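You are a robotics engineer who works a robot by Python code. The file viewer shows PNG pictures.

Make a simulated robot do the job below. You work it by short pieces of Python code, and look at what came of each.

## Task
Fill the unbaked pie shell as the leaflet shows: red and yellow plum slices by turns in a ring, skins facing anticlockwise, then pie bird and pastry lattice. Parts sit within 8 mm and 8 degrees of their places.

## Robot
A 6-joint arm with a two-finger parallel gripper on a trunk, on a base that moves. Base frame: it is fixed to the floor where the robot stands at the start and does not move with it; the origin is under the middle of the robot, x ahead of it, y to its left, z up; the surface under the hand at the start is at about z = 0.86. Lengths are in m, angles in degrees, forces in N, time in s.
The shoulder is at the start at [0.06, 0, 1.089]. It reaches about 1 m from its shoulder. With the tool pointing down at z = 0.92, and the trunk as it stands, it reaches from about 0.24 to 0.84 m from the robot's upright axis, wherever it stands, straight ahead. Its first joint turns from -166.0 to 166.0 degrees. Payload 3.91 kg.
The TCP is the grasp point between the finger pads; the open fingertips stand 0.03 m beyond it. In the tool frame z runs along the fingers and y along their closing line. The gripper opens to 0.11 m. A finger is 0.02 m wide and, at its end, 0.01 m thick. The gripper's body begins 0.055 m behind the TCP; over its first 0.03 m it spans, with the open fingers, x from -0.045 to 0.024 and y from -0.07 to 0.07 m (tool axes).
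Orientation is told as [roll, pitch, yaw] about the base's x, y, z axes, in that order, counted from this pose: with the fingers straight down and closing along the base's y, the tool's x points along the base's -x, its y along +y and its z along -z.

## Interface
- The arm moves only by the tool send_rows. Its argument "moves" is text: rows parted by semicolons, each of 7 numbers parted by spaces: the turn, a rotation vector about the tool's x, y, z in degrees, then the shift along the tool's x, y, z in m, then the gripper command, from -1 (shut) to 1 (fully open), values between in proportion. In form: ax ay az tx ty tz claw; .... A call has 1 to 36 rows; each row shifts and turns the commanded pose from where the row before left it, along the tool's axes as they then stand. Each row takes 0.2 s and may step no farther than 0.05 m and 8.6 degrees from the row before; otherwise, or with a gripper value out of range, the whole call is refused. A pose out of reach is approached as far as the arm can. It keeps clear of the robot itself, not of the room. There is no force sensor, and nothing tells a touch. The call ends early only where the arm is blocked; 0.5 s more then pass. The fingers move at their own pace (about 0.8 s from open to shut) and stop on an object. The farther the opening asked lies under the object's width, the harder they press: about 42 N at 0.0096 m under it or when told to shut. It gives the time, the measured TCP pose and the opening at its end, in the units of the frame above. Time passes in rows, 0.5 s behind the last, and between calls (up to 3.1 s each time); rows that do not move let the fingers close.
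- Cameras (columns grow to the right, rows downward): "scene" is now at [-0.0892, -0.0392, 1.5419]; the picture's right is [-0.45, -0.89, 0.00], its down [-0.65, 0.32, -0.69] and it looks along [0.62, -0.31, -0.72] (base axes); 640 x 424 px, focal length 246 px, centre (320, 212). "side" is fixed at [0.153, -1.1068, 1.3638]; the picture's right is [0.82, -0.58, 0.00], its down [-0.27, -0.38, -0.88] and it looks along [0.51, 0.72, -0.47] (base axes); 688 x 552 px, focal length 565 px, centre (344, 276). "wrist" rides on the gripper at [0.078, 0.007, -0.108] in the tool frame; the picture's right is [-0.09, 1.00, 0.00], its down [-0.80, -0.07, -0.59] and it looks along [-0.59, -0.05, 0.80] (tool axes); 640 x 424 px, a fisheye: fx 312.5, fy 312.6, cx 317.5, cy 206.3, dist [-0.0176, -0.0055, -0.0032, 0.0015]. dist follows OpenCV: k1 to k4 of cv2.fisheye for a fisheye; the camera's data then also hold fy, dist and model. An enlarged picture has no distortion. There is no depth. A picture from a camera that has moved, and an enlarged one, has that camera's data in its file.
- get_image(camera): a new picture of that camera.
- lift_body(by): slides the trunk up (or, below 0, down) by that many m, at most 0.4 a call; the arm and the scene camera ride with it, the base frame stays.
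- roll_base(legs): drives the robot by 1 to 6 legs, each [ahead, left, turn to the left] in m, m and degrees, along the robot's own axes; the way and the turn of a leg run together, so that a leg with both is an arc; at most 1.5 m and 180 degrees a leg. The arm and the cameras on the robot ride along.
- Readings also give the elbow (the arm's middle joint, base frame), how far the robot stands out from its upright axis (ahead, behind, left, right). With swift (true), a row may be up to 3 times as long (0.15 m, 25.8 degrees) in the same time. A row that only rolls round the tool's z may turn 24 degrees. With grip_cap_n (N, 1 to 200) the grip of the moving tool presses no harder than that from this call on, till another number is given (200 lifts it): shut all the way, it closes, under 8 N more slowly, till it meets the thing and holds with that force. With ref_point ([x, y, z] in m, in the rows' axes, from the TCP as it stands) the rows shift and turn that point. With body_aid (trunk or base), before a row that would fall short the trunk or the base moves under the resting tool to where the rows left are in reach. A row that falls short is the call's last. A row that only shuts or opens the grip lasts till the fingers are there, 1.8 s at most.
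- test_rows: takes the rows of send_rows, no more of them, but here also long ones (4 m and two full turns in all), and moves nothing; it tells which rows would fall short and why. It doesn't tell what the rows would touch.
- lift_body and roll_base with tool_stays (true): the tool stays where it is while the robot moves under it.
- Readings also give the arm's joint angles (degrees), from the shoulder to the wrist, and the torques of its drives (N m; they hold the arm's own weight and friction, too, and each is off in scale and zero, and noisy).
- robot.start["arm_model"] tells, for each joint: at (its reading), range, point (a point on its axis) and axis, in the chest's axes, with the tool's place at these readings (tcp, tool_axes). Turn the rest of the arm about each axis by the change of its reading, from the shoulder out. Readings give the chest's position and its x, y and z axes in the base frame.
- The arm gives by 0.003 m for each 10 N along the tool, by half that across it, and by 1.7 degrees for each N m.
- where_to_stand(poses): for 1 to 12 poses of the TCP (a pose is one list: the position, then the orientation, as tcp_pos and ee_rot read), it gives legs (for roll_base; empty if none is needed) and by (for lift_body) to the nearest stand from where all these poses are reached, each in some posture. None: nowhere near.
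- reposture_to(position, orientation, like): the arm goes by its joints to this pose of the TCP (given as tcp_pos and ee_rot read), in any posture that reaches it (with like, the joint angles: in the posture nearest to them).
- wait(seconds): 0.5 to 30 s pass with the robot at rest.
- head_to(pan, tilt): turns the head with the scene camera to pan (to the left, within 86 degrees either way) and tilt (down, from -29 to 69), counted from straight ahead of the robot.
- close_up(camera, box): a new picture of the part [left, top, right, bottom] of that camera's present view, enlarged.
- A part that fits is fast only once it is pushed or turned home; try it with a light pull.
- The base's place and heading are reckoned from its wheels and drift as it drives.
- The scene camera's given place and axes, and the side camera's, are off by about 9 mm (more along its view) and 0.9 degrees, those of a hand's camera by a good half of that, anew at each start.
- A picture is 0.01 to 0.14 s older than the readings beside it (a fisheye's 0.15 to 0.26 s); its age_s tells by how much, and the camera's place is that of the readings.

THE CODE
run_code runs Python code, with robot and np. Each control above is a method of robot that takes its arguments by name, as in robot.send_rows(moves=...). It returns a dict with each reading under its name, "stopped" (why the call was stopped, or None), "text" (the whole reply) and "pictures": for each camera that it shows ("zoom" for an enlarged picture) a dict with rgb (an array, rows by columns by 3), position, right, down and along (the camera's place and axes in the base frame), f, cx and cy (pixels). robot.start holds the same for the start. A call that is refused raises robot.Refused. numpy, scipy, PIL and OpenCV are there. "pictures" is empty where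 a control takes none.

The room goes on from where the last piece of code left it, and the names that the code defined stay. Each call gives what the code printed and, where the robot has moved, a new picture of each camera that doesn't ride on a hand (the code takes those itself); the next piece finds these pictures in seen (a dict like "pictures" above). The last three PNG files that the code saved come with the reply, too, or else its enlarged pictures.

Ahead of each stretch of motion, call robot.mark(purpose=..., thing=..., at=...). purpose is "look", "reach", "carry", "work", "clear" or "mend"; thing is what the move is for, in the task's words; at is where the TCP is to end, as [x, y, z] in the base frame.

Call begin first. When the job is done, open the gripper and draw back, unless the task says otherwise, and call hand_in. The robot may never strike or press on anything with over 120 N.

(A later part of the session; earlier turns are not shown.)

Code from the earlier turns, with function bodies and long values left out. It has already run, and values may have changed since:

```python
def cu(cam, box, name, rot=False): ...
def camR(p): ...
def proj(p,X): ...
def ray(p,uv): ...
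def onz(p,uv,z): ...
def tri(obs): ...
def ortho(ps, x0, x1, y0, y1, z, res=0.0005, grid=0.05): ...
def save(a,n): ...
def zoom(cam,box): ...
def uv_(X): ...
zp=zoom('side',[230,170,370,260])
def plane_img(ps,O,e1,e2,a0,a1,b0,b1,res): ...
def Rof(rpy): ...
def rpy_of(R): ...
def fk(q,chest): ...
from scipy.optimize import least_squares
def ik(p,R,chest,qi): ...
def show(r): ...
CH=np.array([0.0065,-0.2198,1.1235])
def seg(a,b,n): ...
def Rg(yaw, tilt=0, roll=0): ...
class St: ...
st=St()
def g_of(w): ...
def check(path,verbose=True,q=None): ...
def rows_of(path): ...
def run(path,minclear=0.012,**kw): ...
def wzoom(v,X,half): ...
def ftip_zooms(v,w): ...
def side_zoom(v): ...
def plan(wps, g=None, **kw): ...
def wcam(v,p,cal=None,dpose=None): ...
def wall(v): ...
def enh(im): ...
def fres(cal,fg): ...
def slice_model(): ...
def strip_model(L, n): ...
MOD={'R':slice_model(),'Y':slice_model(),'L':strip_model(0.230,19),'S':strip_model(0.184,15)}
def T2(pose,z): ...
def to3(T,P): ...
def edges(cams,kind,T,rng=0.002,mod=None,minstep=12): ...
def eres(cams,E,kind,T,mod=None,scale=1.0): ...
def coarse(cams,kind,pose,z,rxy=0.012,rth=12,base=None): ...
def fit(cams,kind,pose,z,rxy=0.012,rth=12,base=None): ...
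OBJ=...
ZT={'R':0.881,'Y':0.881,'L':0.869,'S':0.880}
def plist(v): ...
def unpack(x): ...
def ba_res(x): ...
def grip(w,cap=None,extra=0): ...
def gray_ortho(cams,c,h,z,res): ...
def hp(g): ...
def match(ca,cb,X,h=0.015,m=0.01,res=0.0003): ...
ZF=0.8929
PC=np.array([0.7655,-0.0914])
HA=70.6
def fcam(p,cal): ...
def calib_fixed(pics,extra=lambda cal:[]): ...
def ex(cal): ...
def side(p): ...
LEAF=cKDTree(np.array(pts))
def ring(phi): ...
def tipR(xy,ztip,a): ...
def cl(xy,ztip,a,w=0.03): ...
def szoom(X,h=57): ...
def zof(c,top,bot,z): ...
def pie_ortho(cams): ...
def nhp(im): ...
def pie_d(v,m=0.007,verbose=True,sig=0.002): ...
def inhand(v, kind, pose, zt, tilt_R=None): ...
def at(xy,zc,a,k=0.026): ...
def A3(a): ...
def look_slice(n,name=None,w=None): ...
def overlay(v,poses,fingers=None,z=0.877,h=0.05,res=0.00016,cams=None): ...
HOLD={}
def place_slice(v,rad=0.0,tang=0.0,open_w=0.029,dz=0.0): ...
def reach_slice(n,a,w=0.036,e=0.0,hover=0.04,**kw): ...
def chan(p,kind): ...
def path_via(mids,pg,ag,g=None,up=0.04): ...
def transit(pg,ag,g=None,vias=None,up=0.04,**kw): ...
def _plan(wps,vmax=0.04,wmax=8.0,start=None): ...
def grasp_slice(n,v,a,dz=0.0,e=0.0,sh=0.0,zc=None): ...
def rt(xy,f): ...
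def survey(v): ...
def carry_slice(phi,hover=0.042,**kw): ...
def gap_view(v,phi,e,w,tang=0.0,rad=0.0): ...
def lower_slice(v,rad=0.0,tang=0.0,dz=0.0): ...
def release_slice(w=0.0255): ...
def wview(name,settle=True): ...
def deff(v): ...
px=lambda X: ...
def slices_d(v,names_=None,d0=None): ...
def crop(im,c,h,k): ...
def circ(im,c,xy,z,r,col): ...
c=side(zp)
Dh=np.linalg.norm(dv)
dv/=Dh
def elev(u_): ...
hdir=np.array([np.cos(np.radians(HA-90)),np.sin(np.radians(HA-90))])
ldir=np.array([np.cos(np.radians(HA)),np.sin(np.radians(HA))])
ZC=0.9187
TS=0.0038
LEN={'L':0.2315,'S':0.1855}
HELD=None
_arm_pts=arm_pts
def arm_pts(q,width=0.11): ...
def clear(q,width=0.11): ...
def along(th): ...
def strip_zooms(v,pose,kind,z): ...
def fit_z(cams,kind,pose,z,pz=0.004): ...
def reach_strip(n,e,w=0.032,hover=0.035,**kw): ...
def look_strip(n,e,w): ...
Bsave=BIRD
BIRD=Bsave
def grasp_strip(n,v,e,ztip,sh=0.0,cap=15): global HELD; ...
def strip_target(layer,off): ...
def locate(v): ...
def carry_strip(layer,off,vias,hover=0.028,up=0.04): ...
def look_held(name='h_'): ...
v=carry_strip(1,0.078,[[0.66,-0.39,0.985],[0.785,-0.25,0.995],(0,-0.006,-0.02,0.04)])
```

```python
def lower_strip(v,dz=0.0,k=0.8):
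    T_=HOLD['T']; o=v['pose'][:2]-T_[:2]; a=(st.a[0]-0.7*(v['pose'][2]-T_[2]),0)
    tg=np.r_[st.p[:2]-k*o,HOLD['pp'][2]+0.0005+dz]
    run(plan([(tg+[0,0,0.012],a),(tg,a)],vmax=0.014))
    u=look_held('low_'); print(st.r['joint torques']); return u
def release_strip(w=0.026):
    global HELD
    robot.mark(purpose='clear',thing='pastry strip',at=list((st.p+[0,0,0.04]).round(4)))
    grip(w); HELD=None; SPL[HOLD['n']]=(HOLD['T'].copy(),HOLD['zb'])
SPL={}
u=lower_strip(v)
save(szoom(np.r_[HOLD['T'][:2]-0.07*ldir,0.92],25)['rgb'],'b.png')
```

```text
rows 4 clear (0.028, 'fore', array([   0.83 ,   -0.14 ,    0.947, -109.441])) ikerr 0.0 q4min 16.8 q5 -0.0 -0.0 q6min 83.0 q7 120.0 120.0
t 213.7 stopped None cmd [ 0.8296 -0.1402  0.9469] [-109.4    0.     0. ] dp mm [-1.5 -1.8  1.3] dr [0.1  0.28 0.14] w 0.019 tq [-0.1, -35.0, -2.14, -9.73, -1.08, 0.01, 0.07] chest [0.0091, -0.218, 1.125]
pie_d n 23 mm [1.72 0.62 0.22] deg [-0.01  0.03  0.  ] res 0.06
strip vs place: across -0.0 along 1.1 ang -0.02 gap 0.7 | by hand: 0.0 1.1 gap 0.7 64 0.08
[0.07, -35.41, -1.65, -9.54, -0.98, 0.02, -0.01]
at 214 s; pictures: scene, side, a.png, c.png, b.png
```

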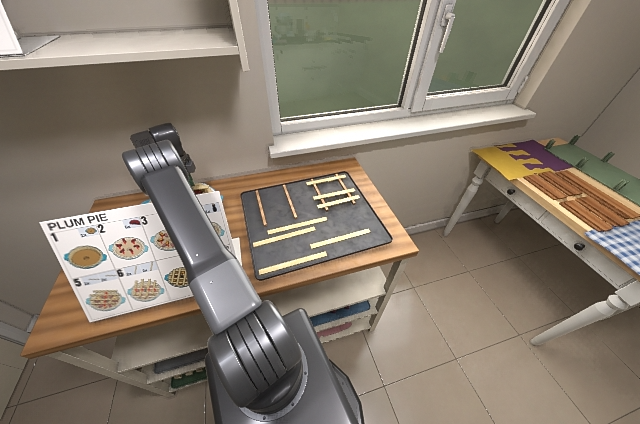

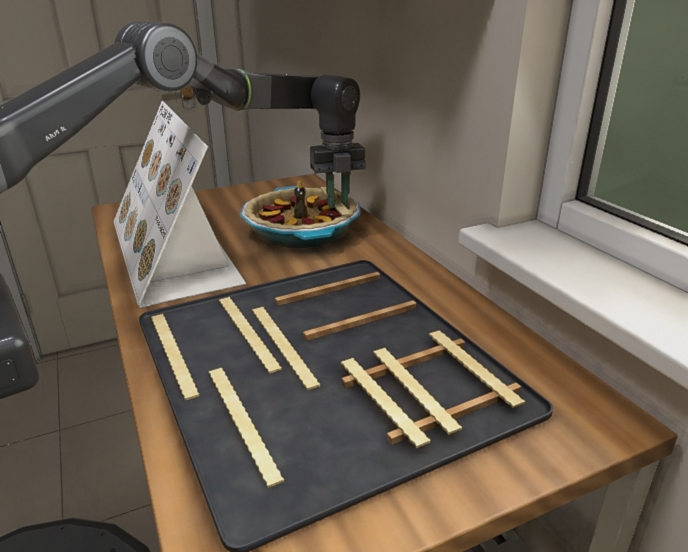

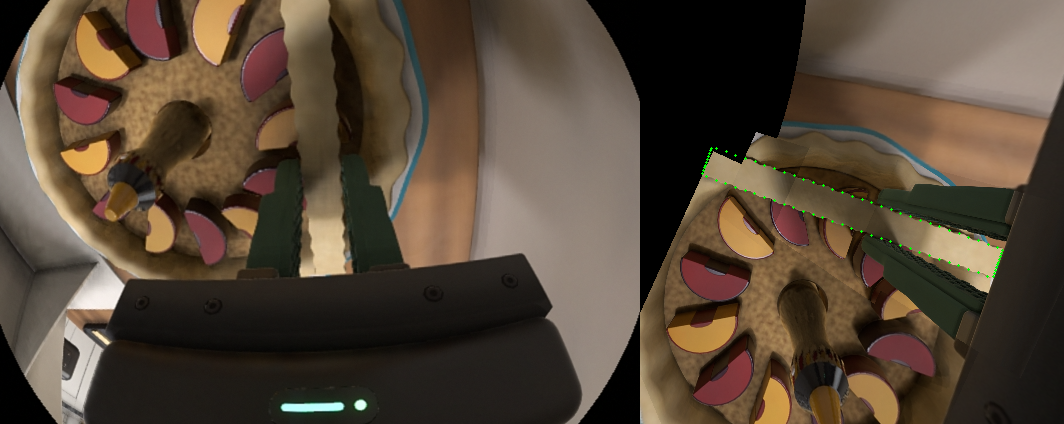

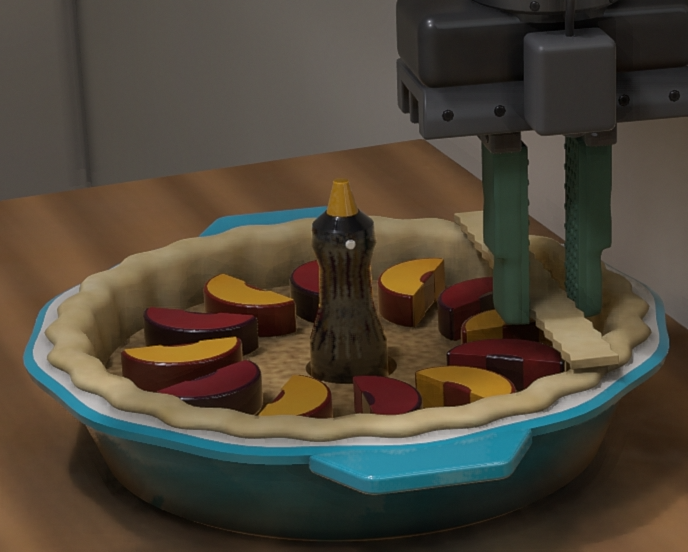

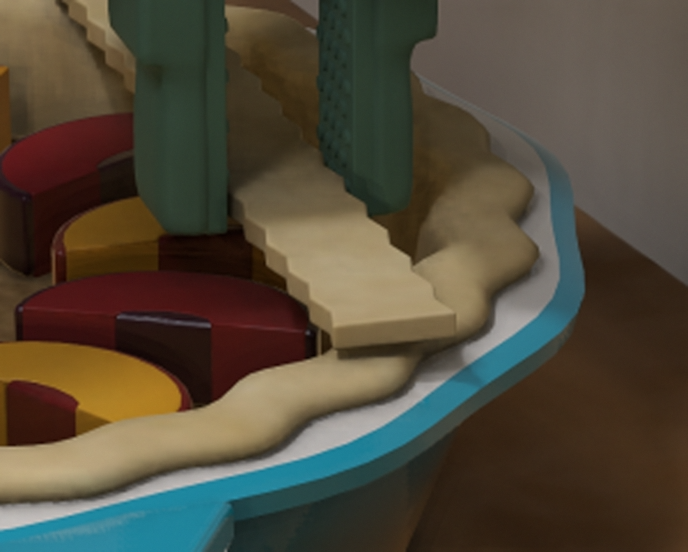

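```python
def nudge(dv):
    P=np.array([np.r_[st.p+dv,st.a,st.g]]); run(P)
nudge(np.array([0,0,-0.0015]))
release_strip()
def look_placed(n):
    T_,zb=SPL[n]; v=wview('pl_'+n,settle=False); strip_zooms(v,T_,n[0],zb+TS); wzoom(v,np.r_[PC,ZF],130); locate(v); cams=wall(v)
    p1,E,err,_=fit(cams,n[0],T_,zb+TS,rxy=0.003,rth=0.6); p2,z2,n2,e2_=fit_z(cams,n[0],p1,zb+TS,pz=0.003)
    xa=np.array([np.cos(np.radians(T_[2])),np.sin(np.radians(T_[2]))]); o=p2[:2]-T_[:2]
    print(n,'rests: across %.1f along %.1f ang %.2f z %.1f'%(o@xa*1000,o@along(T_[2])*1000,p2[2]-T_[2],(z2-TS-zb)*1000),n2,round(e2_,2)); return v
v=look_placed('S1'); save(szoom(np.r_[HOLD['T'][:2]-0.07*ldir,0.92],25)['rgb'],'b.png')
```

```text
rows 1 clear (0.027, 'fore', array([   0.83 ,   -0.14 ,    0.945, -109.441])) ikerr 0.0 q4min 17.5 q5 -0.0 -0.0 q6min 82.0 q7 120.0 120.0
t 214.8 stopped None cmd [ 0.8296 -0.1402  0.9454] [-109.4    0.     0. ] dp mm [-1.2 -0.8  0.9] dr [0.19 0.25 0.24] w 0.019 tq [0.32, -34.08, -1.69, -8.48, -1.01, 0.05, -0.04] chest [0.0089, -0.218, 1.1251]
grip t 215.5 None w 0.0262 dp [ 0.1 -0.1 -0.1] tq [0.11, -35.06, -1.79, -9.81, -1.08, -0.02, 0.09]
pie_d n 23 mm [ 1.94  1.03 -0.65] deg [-0.04  0.   -0.27] res 0.06
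S1 rests: across 0.6 along 1.4 ang -0.36 z -1.2 66 0.06
at 216 s; pictures: scene, side, b.png
```

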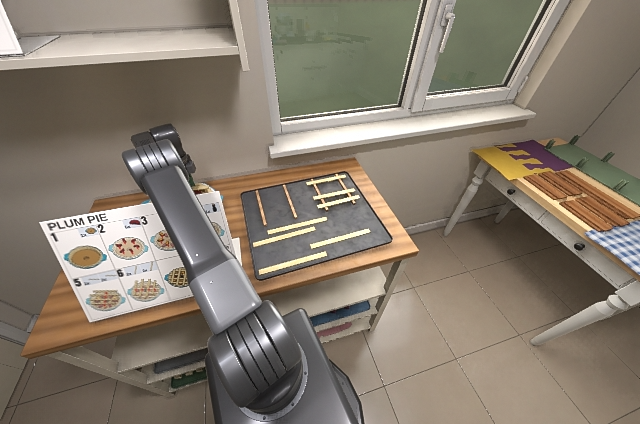

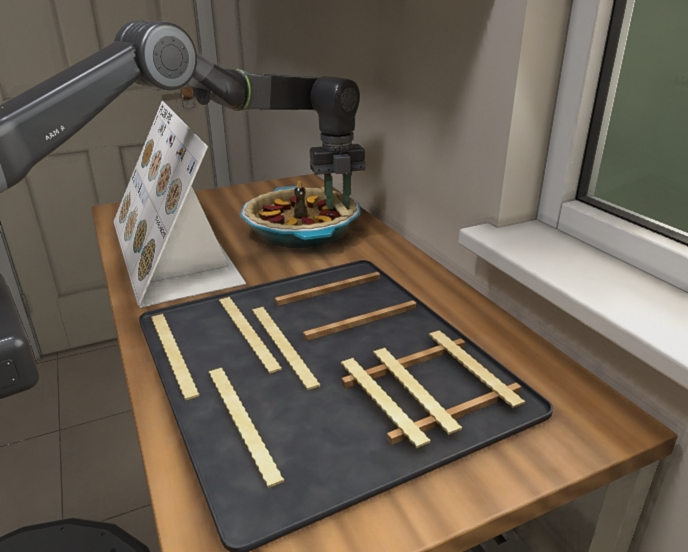

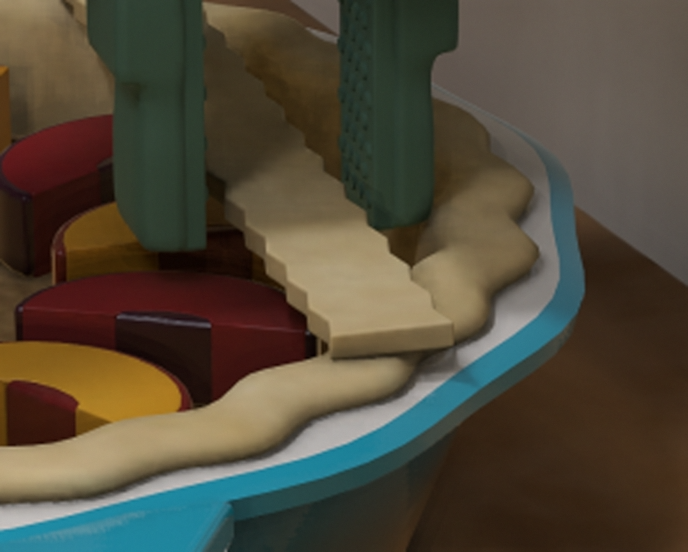

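```python
ZC=0.9176; SPL['S1']=(SPL['S1'][0],ZC)
v=reach_strip('L3',-0.04,w=0.026,hover=0.03,vias=[[0.80,-0.19,0.995],[0.66,-0.35,0.985],[0.52,-0.43,0.955]],up=0.03)
fp=v['pose'].copy(); fp[:2]+=-0.04*along(fp[2]); save(overlay(v,[('L',fp)],(fp,0.026),z=v['ztop'],h=0.05),'b.png')
save(szoom(np.r_[PC,0.92],60)['rgb'],'c.png')
```

```text
rows 16 clear (0.039, 'fore', array([   0.83 ,   -0.14 ,    0.967, -109.441])) ikerr 0.0 q4min 16.9 q5 -0.0 -0.0 q6min 35.0 q7 77.0 120.0
t 219.9 stopped None cmd [ 0.4664 -0.4398  0.9231] [-97.1   0.    0. ] dp mm [0.2 0.5 0.9] dr [-0.29  0.14 -0.33] w 0.0262 tq [-0.33, -21.7, -1.86, -4.99, -0.58, 0.21, 0.08] chest [0.0075, -0.2197, 1.1239]
L3 vs map [-3.  -2.6  0.5] 64 0.07 free z [-3.  -2.5  0.5] 0.1 64 0.05
at 220 s; pictures: scene, side, a.png, b.png, c.png
```

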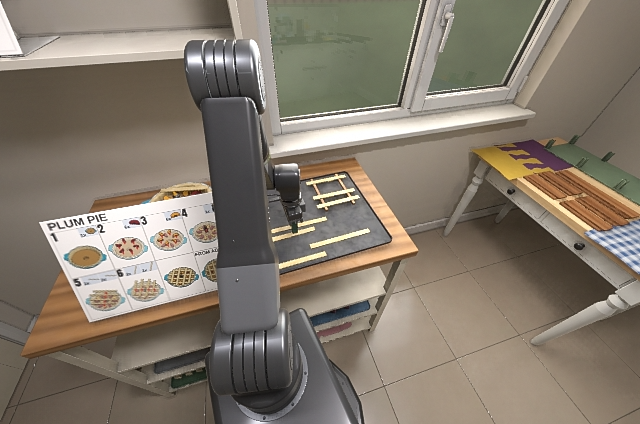

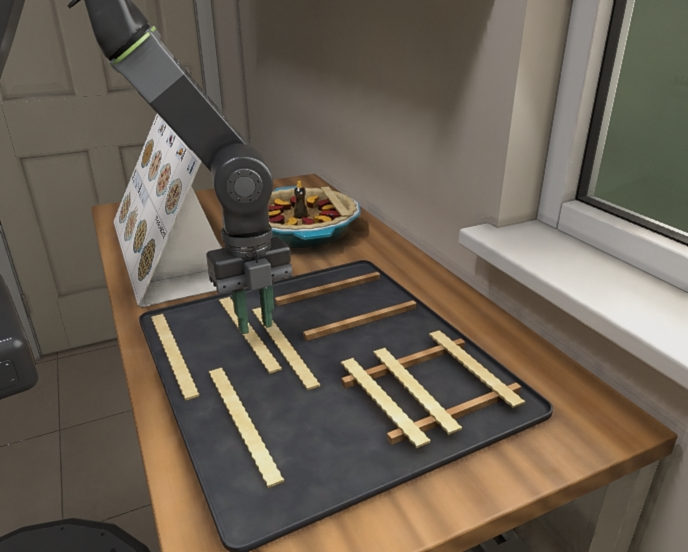

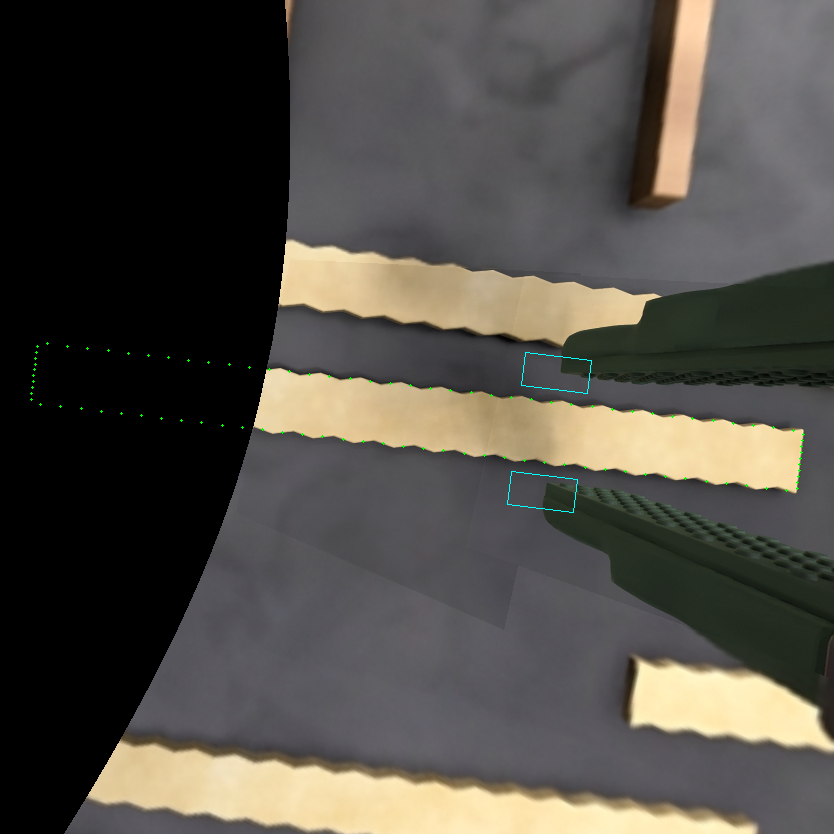

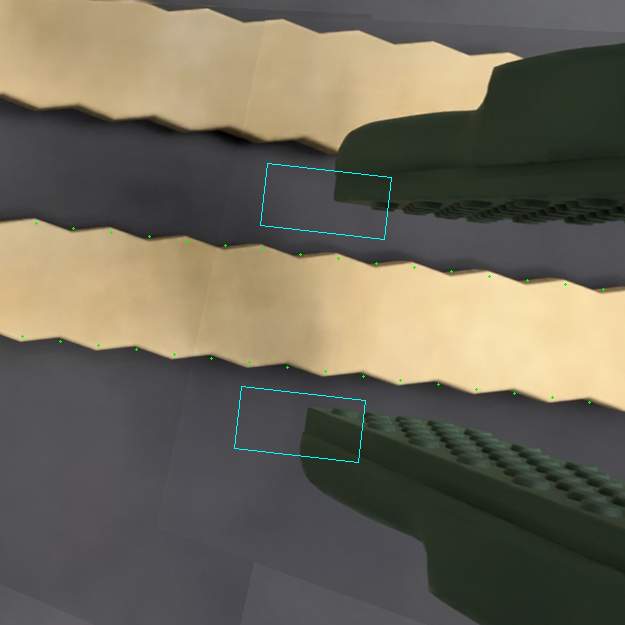

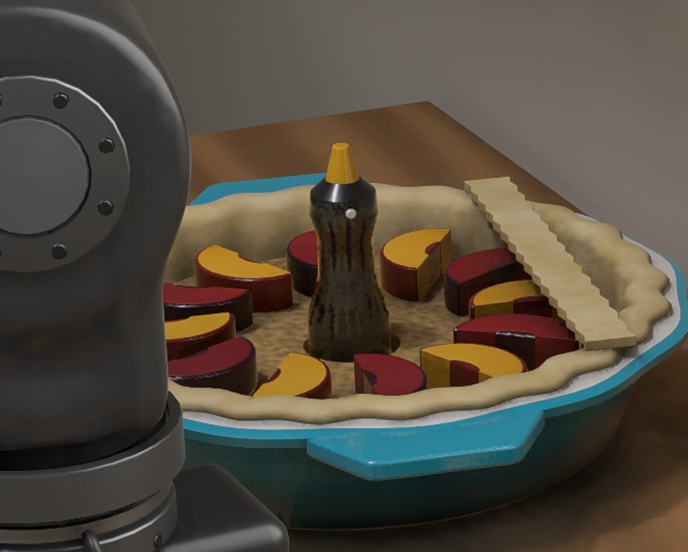

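```python
grasp_strip('L3',v,-0.04,0.8631-0.0004,sh=0.0004)
save(szoom(st.p-[0,0,0.02],25)['rgb'],'c.png')
```

```text
rows 3 clear (0.094, 'wrist', array([  0.465,  -0.442,   0.914, -96.734])) ikerr 0.0 q4min 96.9 q5 -0.0 -0.0 q6min 32.0 q7 76.0 76.0
t 221.2 stopped None cmd [ 0.4641 -0.4423  0.8927] [-96.6   0.    0. ] dp mm [-0.2 -0.5  1.6] dr [-0.09  0.11 -0.31] w 0.0262 tq [0.3, -19.02, -2.1, -3.48, -0.27, 0.23, 0.0] chest [0.0073, -0.2196, 1.1241]
grip t 222.4 None w 0.0193 dp [-0.6 -0.4  1.6] tq [0.24, -20.49, -1.99, -4.08, -0.66, -0.05, 0.14]
in hand e -40.0 lat -0.2 dth -0.33, top below TCP 26.1 49 0.04
at 222 s; pictures: scene, side, b.png, c.png
```

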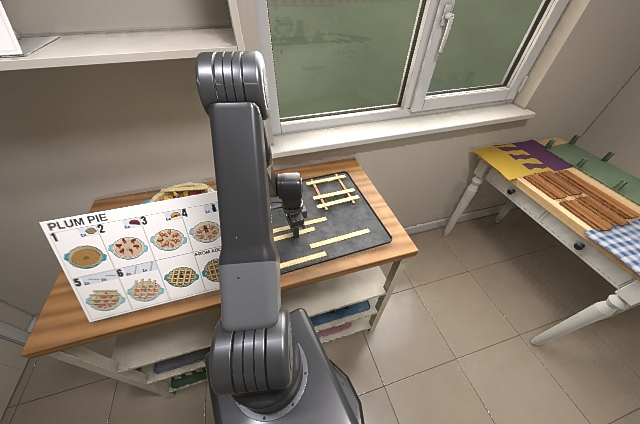

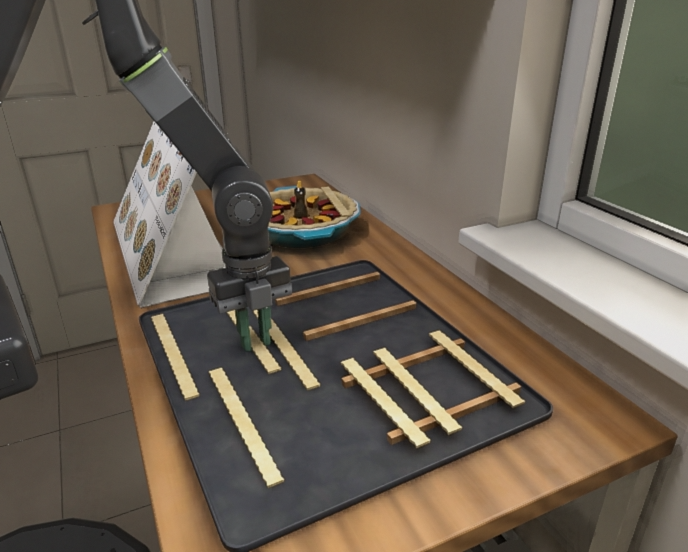

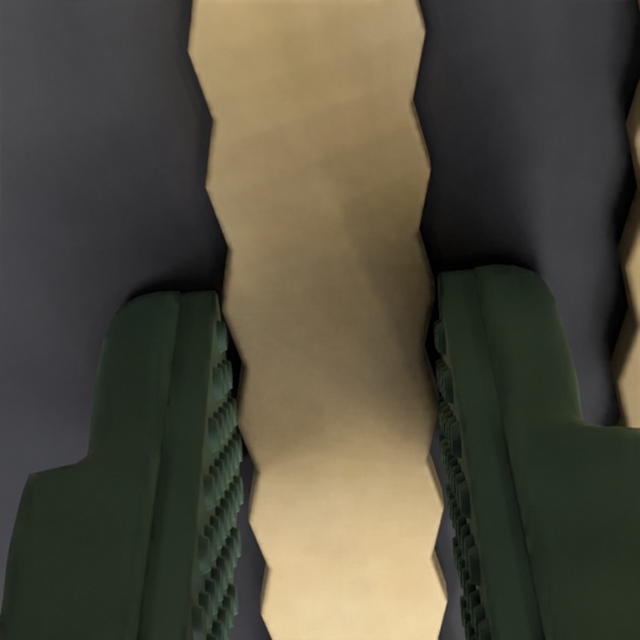

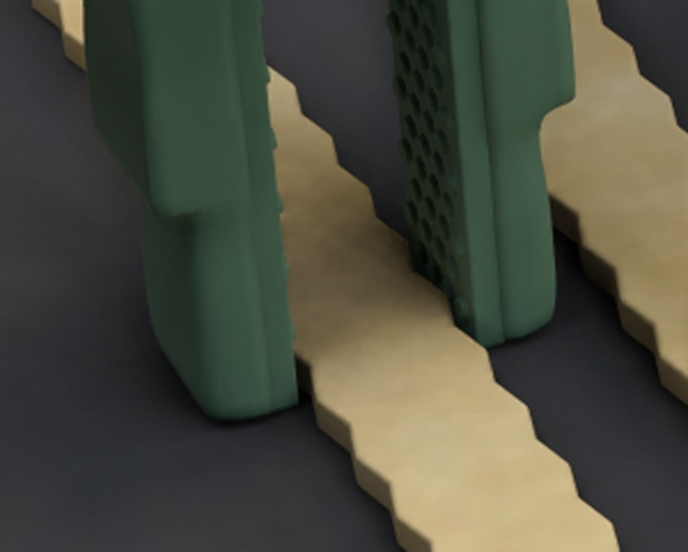

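```python
v=carry_strip(1,0.029,[[0.55,-0.445,0.965],[0.69,-0.35,1.005],[0.755,-0.21,1.015],(0,-0.003,-0.012,0.055)],up=0.03)
```

```text
rows 17 clear (0.014, 'bird-strip', array([   0.778,   -0.141,    0.982, -108.933])) ikerr 0.0 q4min 37.3 q5 -0.0 -0.0 q6min 34.0 q7 76.0 121.0
t 226.7 stopped None cmd [ 0.7786 -0.1391  0.9755] [-109.1    0.     0. ] dp mm [ 1.1 -0.4  0.8] dr [-0.25 -0.12 -0.23] w 0.0193 tq [0.0, -32.56, -1.92, -9.43, -0.93, 0.05, -0.04] chest [0.0088, -0.2189, 1.1238]
pie_d n 11 mm [ 4.62  0.93 -0.05] deg [-0.01 -0.01 -0.27] res 0.08
strip vs place: across 3.4 along 1.9 ang -0.31 gap 28.0 | by hand: 3.2 1.8 gap 27.9 40 0.1
at 227 s; pictures: scene, side, a.png, c.png
```

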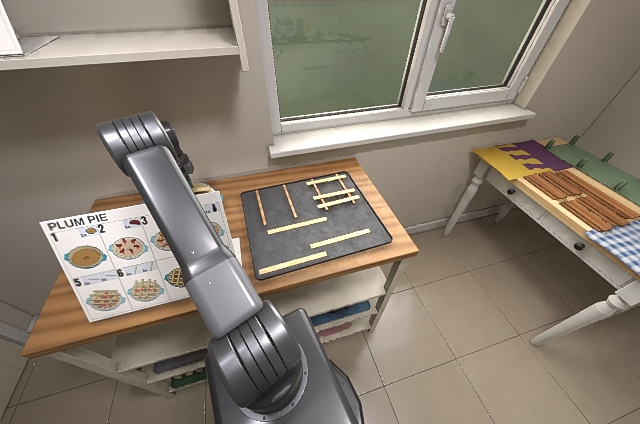

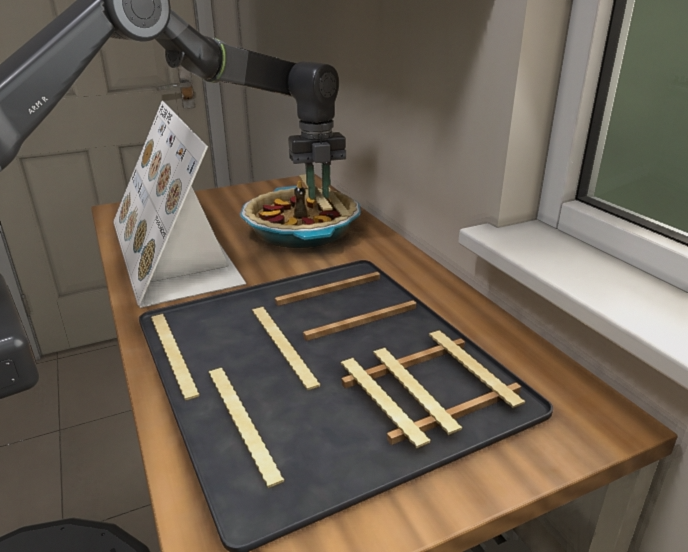

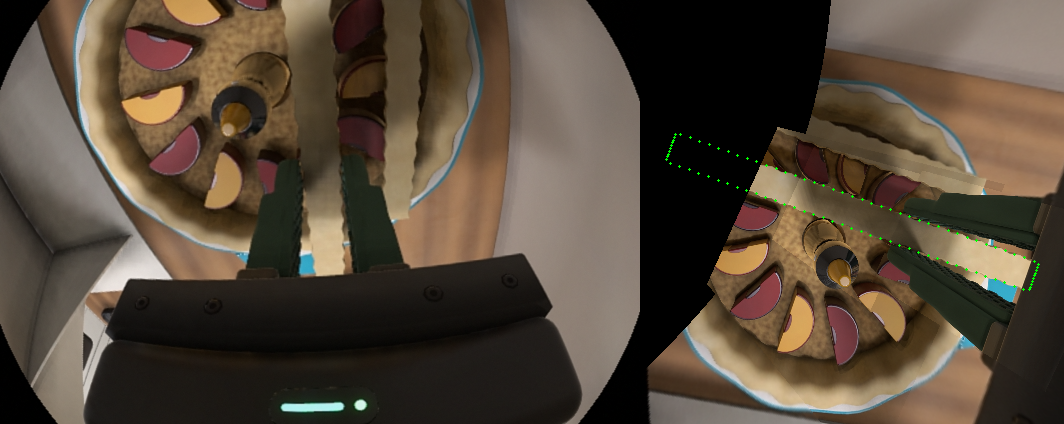

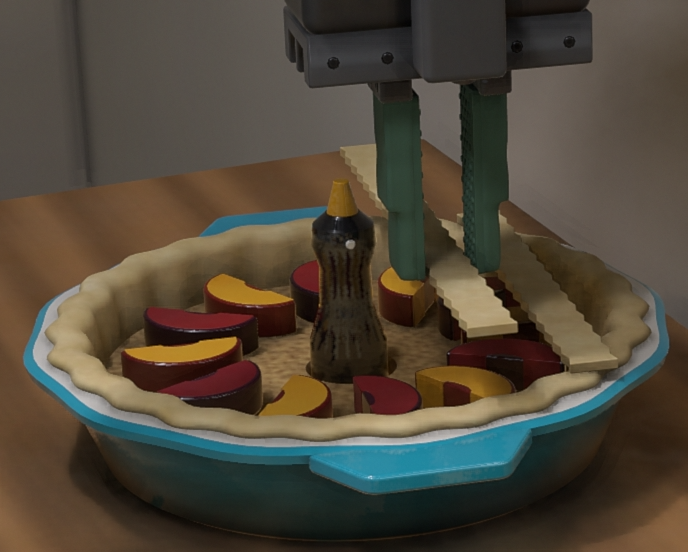

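```python
_pd=v['d'].copy(); slices_d(v,d0=_pd); v['d']=_pd
u=lower_strip(v,k=0.65,dz=-0.0005)
```

```text
slices_d [('R1', 18), ('R5', 60), ('R2', 34), ('R6', 60), ('R4', 23), ('R3', 38), ('Y2', 60), ('Y4', 45), ('Y3', 35)] [4.64 1.36 1.  ] [-0.31 -0.02 -0.24] 0.23
rows 4 clear (0.012, 'bird-strip', array([   0.776,   -0.14 ,    0.948, -108.85 ])) ikerr 0.0 q4min 37.9 q5 -0.0 -0.0 q6min 71.0 q7 121.0 121.0
Traceback (most recent call last):
  File "code82", line 3, in <module>
    u=lower_strip(v,k=0.65,dz=-0.0005)
  File "code77", line 5, in lower_strip
    run(plan([(tg+[0,0,0.012],a),(tg,a)],vmax=0.014))
    ~~~^^^^^^^^^^^^^^^^^^^^^^^^^^^^^^^^^^^^^^^^^^^^^^
  File "code17", line 68, in run
    assert worst[0]>minclear and e<0.001,'unsafe'
           ^^^^^^^^^^^^^^^^^^^^^^^^^^^^^
AssertionError: unsafe
at 227 s; pictures: none, as the robot has not moved
```

```python
def lower_strip(v,dz=0.0,k=0.8):
    T_=HOLD['T']; o=v['pose'][:2]-T_[:2]; a=(st.a[0]-0.7*(v['pose'][2]-T_[2]),0)
    tg=np.r_[st.p[:2]-k*o,HOLD['pp'][2]+0.0005+dz]
    run(plan([(tg+[0,0,0.012],a),(tg,a)],vmax=0.014),minclear=0.009)
    u=look_held('low_'); print(st.r['joint torques']); return u
u=lower_strip(v,k=0.65,dz=-0.0005)
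```

```text
rows 4 clear (0.012, 'bird-strip', array([   0.776,   -0.14 ,    0.948, -108.85 ])) ikerr 0.0 q4min 37.9 q5 -0.0 -0.0 q6min 71.0 q7 121.0 121.0
t 228.3 stopped None cmd [ 0.7761 -0.1395  0.9475] [-108.9    0.     0. ] dp mm [-0.3  0.3  0.4] dr [-0.25 -0.12 -0.45] w 0.0193 tq [0.79, -33.16, -1.67, -9.18, -0.92, -0.03, 0.11] chest [0.0088, -0.2189, 1.1239]
pie_d n 6 mm [ 3.06  0.98 -0.47] deg [-0.01 -0.   -0.29] res 0.12
strip vs place: across -0.4 along 0.2 ang -0.02 gap -0.5 | by hand: -0.5 0.1 gap -0.5 50 0.1
[-0.14, -32.49, -1.94, -8.63, -0.94, 0.02, 0.02]
at 229 s; pictures: scene, side, a.png, c.png
```

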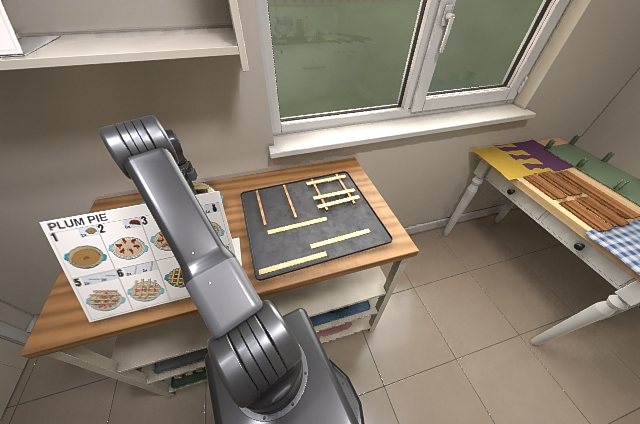

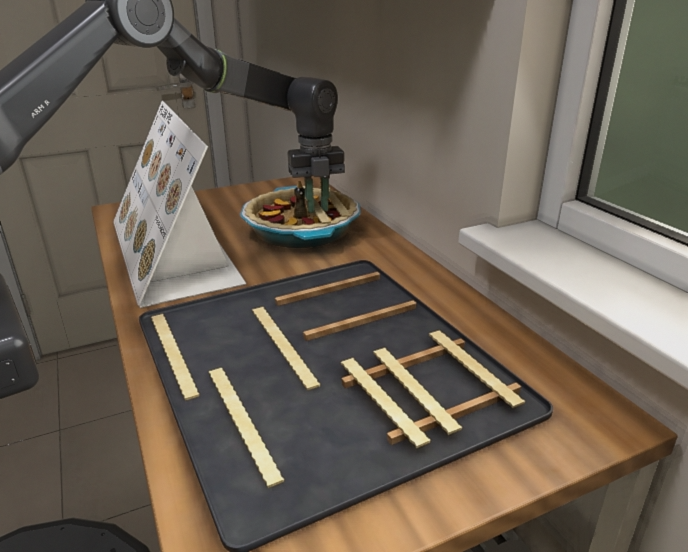

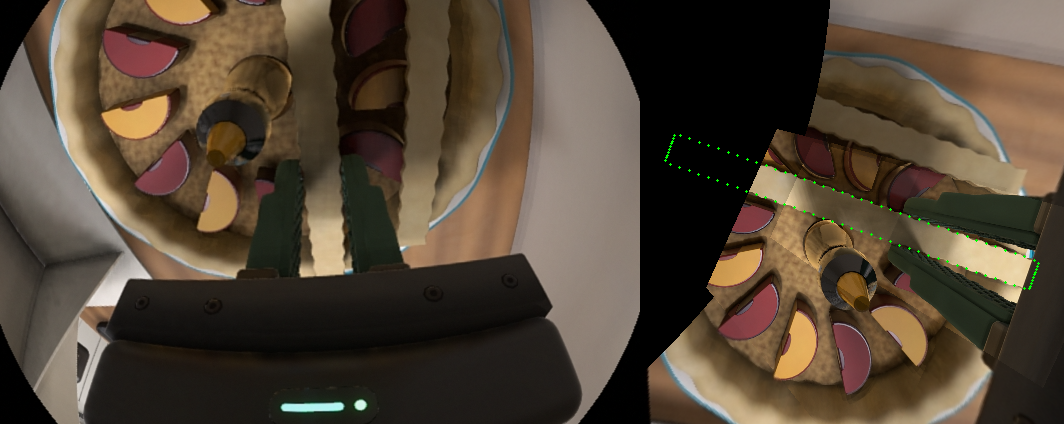

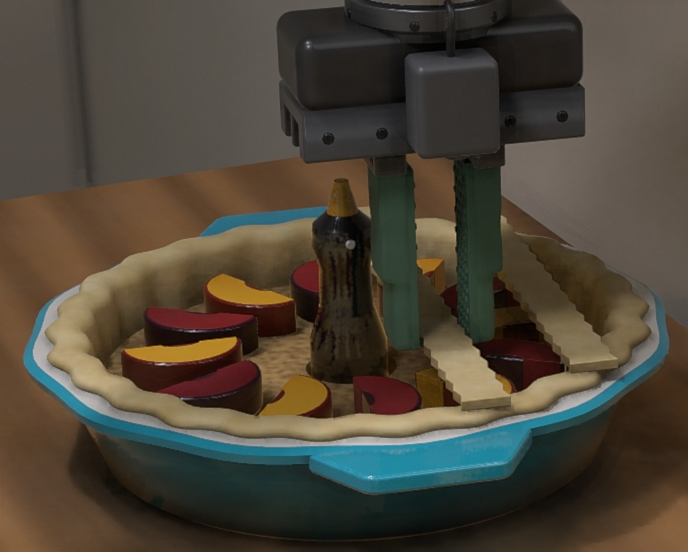

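```python
release_strip()
v=reach_strip('L1',-0.04,w=0.028,hover=0.03,vias=[[0.755,-0.19,0.995],[0.62,-0.385,0.985],[0.42,-0.44,0.95]],up=0.03)
fp=v['pose'].copy(); fp[:2]+=-0.04*along(fp[2]); save(overlay(v,[('L',fp)],(fp,0.028),z=v['ztop'],h=0.05),'b.png')
save(szoom(np.r_[PC,0.92],60)['rgb'],'c.png')
```

```text
grip t 229.6 None w 0.0263 dp [-0.5  0.2  0.5] tq [0.52, -32.32, -1.88, -8.83, -0.99, 0.16, 0.06]
rows 18 clear (0.018, 'bird-fing', array([   0.776,   -0.14 ,    0.969, -108.85 ])) ikerr 0.0 q4min 38.3 q5 -0.0 -0.0 q6min 23.0 q7 73.0 121.0
t 234.3 stopped None cmd [ 0.3488 -0.4248  0.9231] [-98.2   0.    0. ] dp mm [ 1.1 -0.7 -0.1] dr [-0.2   0.03 -0.33] w 0.0284 tq [-0.19, -17.58, -2.0, -3.26, -0.51, 0.13, 0.12] chest [0.0083, -0.2195, 1.1252]
L1 vs map [-3.5 -1.5  0.4] 64 0.07 free z [-3.5 -1.4  0.4] 0.1 64 0.06
at 235 s; pictures: scene, side, a.png, b.png, c.png
```

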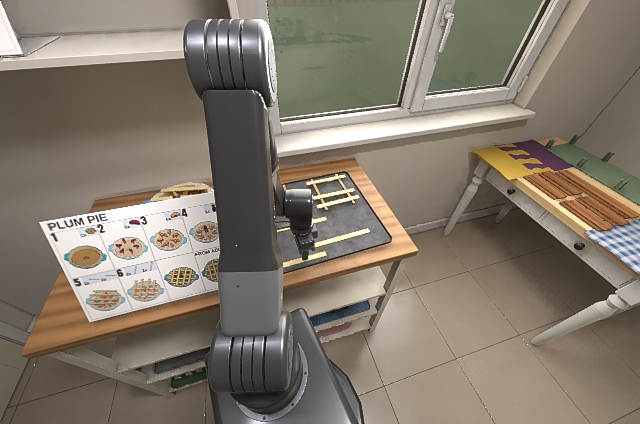

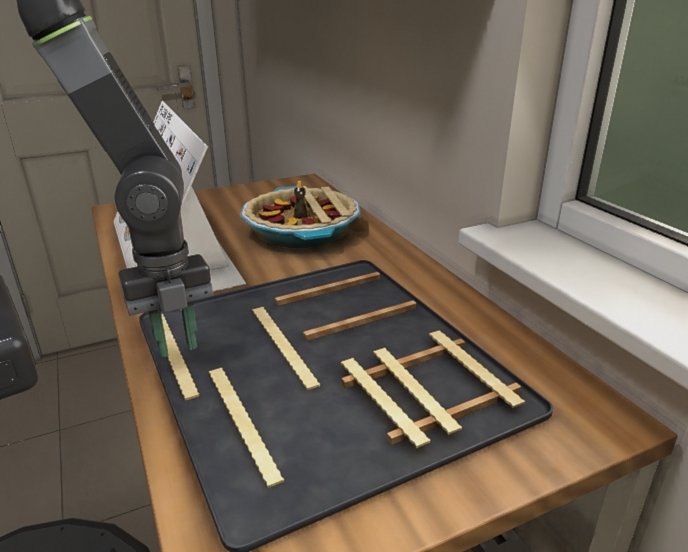

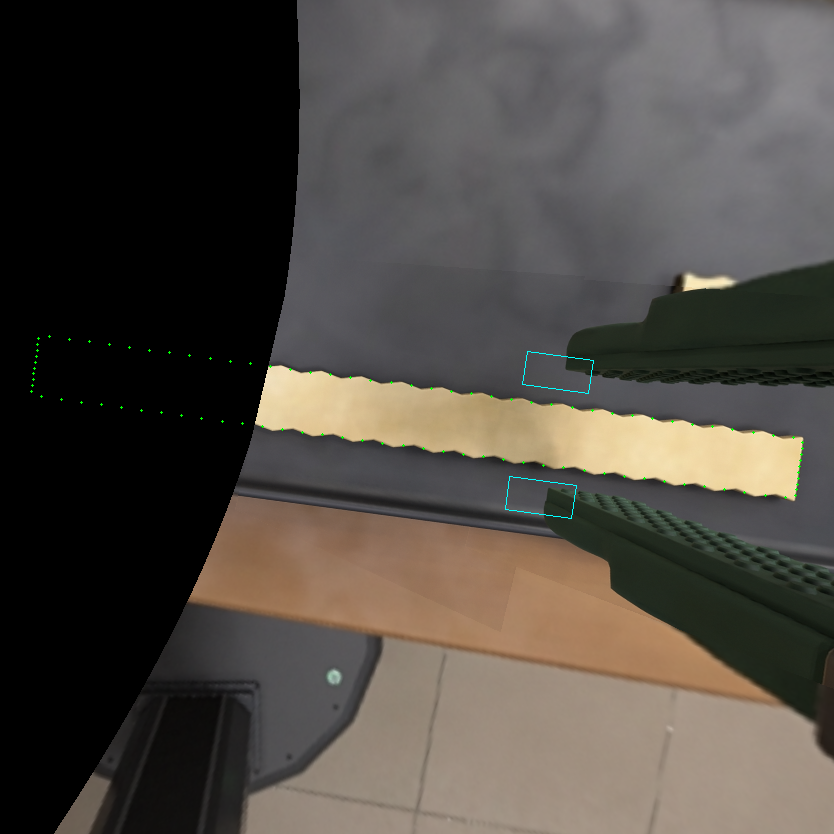

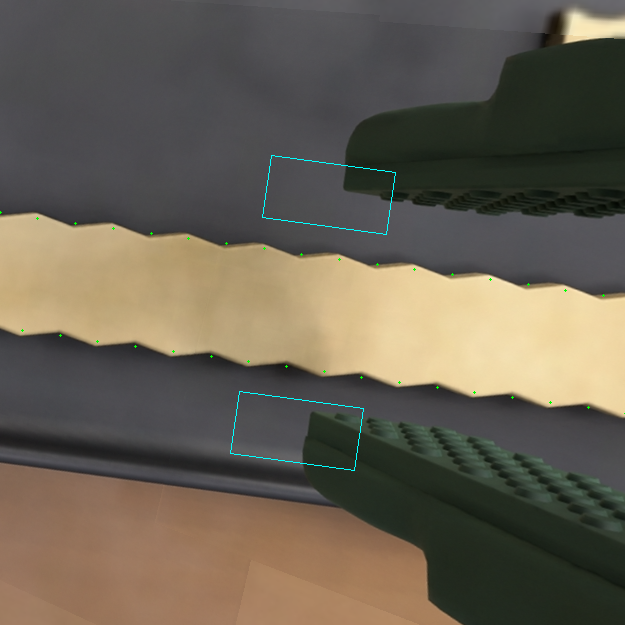

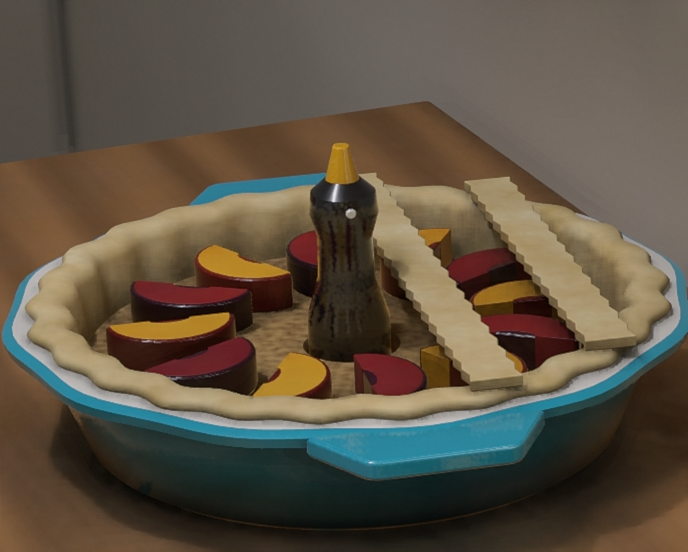

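```python
def grasp_strip(n,v,e,ztip,sh=0.0,cap=15,w=None):
    global HELD
    pose=v['pose']; a=(pose[2]-90,0); xa=np.array([np.cos(np.radians(pose[2])),np.sin(np.radians(pose[2]))])
    pg=np.r_[pose[:2]+e*along(pose[2])+sh*xa,ztip+0.030]
    run(plan([(pg+[0,0,0.014],a),(pg,a)],vmax=0.018 if w is None else 0.009,g=None if w is None else g_of(w)))
    r=grip(None,cap=cap)
    u=wview('g_'+n,settle=False); p0=np.r_[st.p[:2]-e*along(pose[2]),pose[2]]; strip_zooms(u,p0,n[0],ZT[n[0]]); cams=wall(u)
    p1,E,err,_=fit(cams,n[0],p0,ZT[n[0]],rxy=0.003,rth=0.6); p2,z2,n2,e2_=fit_z(cams,n[0],p1,ZT[n[0]])
    off=st.p[:2]-p2[:2]
    HOLD.clear(); HOLD.update(n=n,e=off@along(pose[2]),lat=off@xa,dth=p2[2]-pose[2],dz=st.p[2]-z2)
    print('in hand e %.1f lat %.1f dth %.2f, top below TCP %.1f'%(HOLD['e']*1000,HOLD['lat']*1000,HOLD['dth'],HOLD['dz']*1000),n2,round(e2_,2))
    HELD=np.array([[s_-e,0,0.028] for s_ in np.linspace(-1,1,24)*(LEN[n[0]]/2-0.005)])
    save(wzoom(u,st.p+[0,0,-0.028],60)['rgb'],'b.png')
    assert 0.0175<r['gripper_width']<0.0205 and HOLD['dz']<0.0275,'bad grasp'
def locate(v):
    d=pie_d(v)
    return d if d is not None else slices_d(v,d0=np.array([0.002,0.0005,0,0,0,-0.004]))
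def carry_strip(layer,off,vias,hover=0.028,up=0.04,bias=(0.002,0.0005)):
    T_,zb=strip_target(layer,off); a=(T_[2]-90-HOLD['dth']+0.2,0); HOLD.update(T=T_,zb=zb,a=a)
    pp=np.r_[T_[:2]+HOLD['e']*along(T_[2]),zb+TS+HOLD['dz']]; HOLD['pp']=pp
    robot.mark(purpose='carry',thing='pastry strip',at=list(pp.round(4)))
    vias=[np.array(x,float) if len(x)==3 else pp+np.array(x[1:]) for x in vias]
    run(path_via(vias,pp+[0,0,hover]-[*bias,0],a,up=up),minclear=0.0105)
    return look_held()
grasp_strip('L1',v,-0.04,0.8631-0.0003,sh=0.0004,w=0.0247)
v=carry_strip(1,-0.029,[[0.44,-0.45,0.96],[0.62,-0.40,1.0],[0.695,-0.22,1.015],(0,-0.008,-0.012,0.055)],up=0.03)
```

```text
rows 5 clear (0.112, 'cam', array([  0.346,  -0.426,   0.893, -97.762])) ikerr 0.0 q4min 115.4 q5 -0.0 -0.0 q6min 18.0 q7 72.0 73.0
t 236.2 stopped None cmd [ 0.346  -0.4263  0.8928] [-97.8   0.    0. ] dp mm [-1.3 -1.1  1.1] dr [ 0.    0.   -0.24] w 0.0243 tq [0.31, -16.55, -1.81, -2.75, -0.35, -0.16, 0.07] chest [0.0082, -0.2195, 1.1253]
grip t 237.2 None w 0.0194 dp [-1.2 -1.   1.1] tq [0.04, -16.79, -1.46, -2.35, -0.24, 0.09, 0.02]
in hand e -39.9 lat -0.4 dth -0.55, top below TCP 26.2 48 0.04
rows 19 clear (0.018, 'bird-strip', array([   0.723,   -0.12 ,    0.976, -108.649])) ikerr 0.0 q4min 52.8 q5 -0.0 -0.0 q6min 21.0 q7 72.0 123.0
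t 242.0 stopped None cmd [ 0.7229 -0.1199  0.9756] [-108.6    0.     0. ] dp mm [-1.  -0.3 -1.6] dr [0.03 0.09 0.05] w 0.0193 tq [0.54, -30.96, -1.86, -7.9, -0.84, -0.05, 0.01] chest [0.0084, -0.2189, 1.1235]
too few 2
slices_d [('R1', 25), ('R5', 43), ('R2', 30), ('R6', 54), ('R4', 31), ('R3', 41), ('Y2', 52), ('Y1', 34), ('Y4', 19), ('Y3', 34)] [ 1.91  0.65 -0.81] [ 0.27 -0.27  0.06] 0.21
strip vs place: across -0.4 along 0.3 ang 0.33 gap 26.8 | by hand: -0.1 0.1 gap 27.2 32 0.1
at 243 s; pictures: scene, side, b.png, a.png, c.png
```

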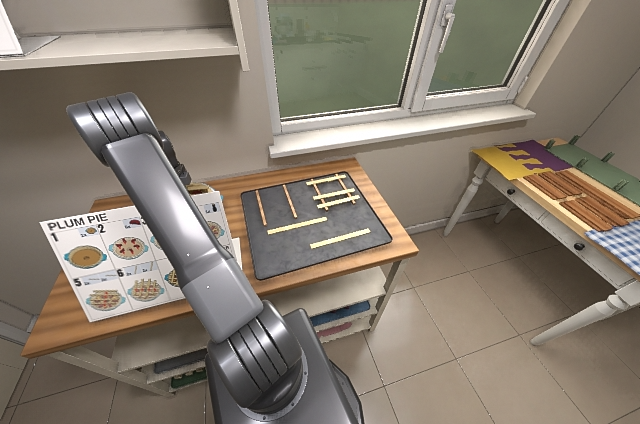

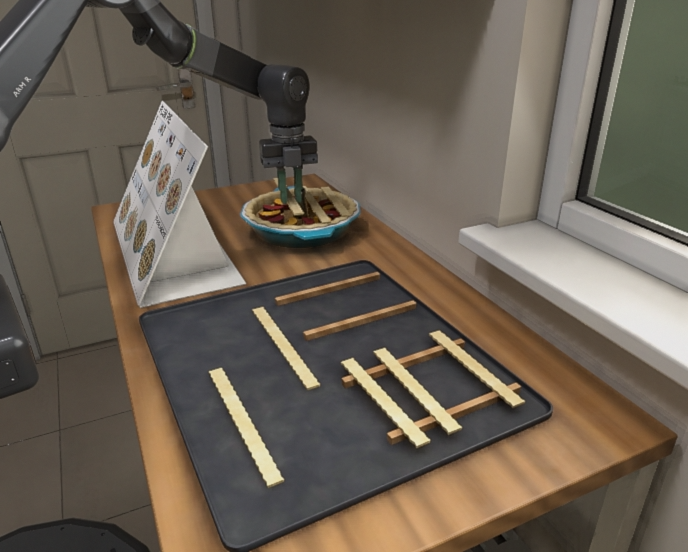

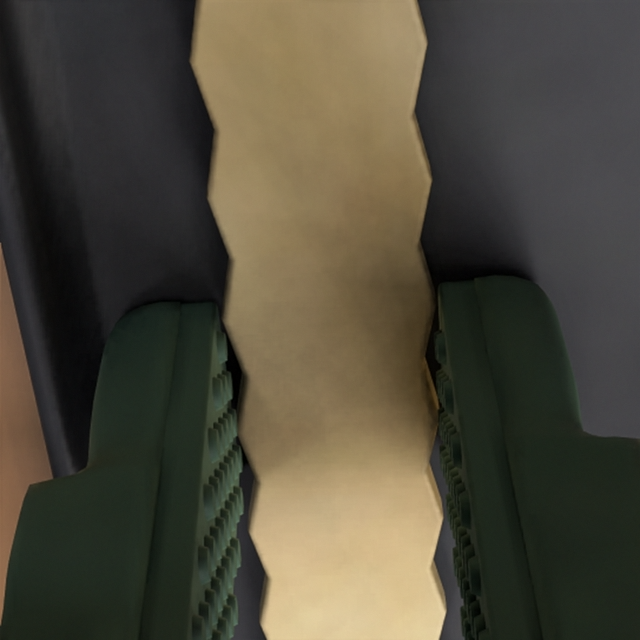

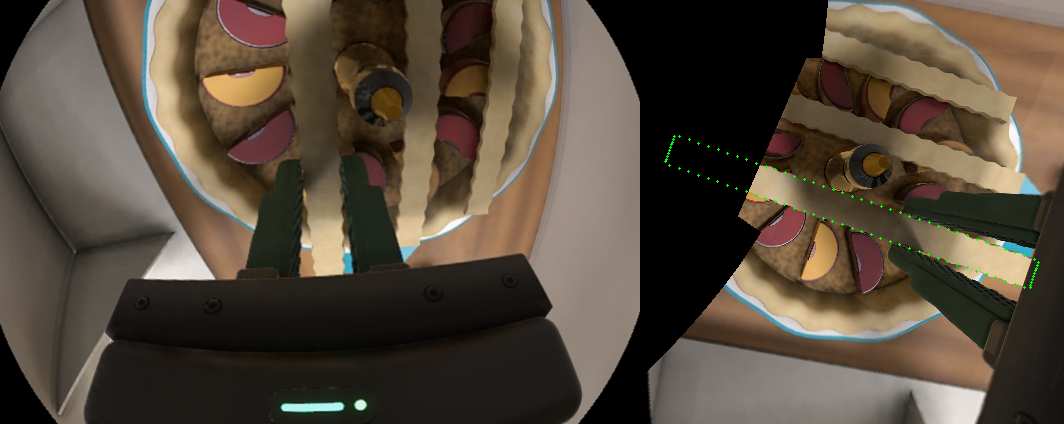

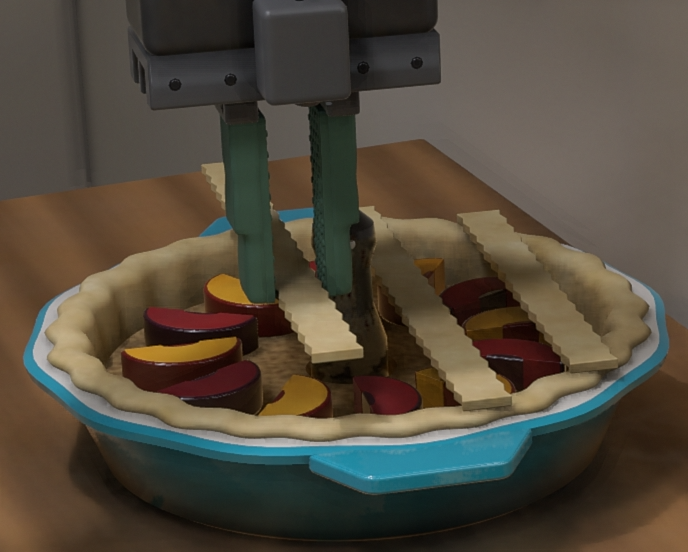

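```python
u=lower_strip(v,k=0.7,dz=-0.0005)
o=u['pose'][:2]-HOLD['T'][:2]; assert np.linalg.norm(o)<0.003
release_strip()
v=reach_strip('S2',0.0,w=0.030,hover=0.03,vias=[[0.705,-0.18,0.995],[0.64,-0.40,0.99],[0.555,-0.61,0.96]],up=0.03)
save(szoom(np.r_[PC,0.92],60)['rgb'],'c.png')
```

```text
rows 4 clear (0.017, 'bird-strip', array([   0.723,   -0.12 ,    0.97 , -108.769])) ikerr 0.0 q4min 52.9 q5 -0.0 -0.0 q6min 63.0 q7 123.0 123.0
t 243.7 stopped None cmd [ 0.7231 -0.1202  0.9476] [-108.9    0.     0. ] dp mm [-0.7  0.   1.6] dr [ 0.06 -0.13 -0.22] w 0.0193 tq [1.18, -29.71, -1.76, -7.28, -0.93, 0.16, 0.05] chest [0.0083, -0.2188, 1.1236]
too few 2
slices_d [('R1', 24), ('R5', 42), ('R2', 27), ('R6', 42), ('R4', 34), ('R3', 33), ('Y2', 50), ('Y1', 32), ('Y4', 20), ('Y3', 34)] [1.6  0.26 1.11] [ 0.21 -0.16 -0.2 ] 0.2
strip vs place: across 0.1 along -0.2 ang -0.19 gap 1.1 | by hand: -0.0 -0.6 gap 1.1 50 0.1
[0.92, -28.6, -1.72, -7.2, -0.82, 0.12, -0.04]
grip t 245.0 None w 0.0266 dp [-2.5 -1.1 -0.7] tq [0.08, -31.23, -2.17, -7.83, -1.0, 0.06, 0.08]
rows 18 clear (0.018, 'bird-fing', array([   0.723,   -0.12 ,    0.969, -108.879])) ikerr 0.0 q4min 52.9 q5 -0.0 -0.0 q6min 59.0 q7 59.0 123.0
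t 249.7 stopped None cmd [ 0.5326 -0.6622  0.9352] [-97.   0.   0.] dp mm [-4.   2.7 -3.4] dr [0.12 0.19 0.03] w 0.0304 tq [0.07, -30.27, -1.35, -7.61, -0.91, 0.0, 0.05] chest [0.0082, -0.2214, 1.1238]
S2 vs map [ 0.9 -3.8  0.1] 63 0.25 free z [ 0.8 -3.9  0.1] 4.2 80 0.03
at 250 s; pictures: scene, side, a.png, c.png
```

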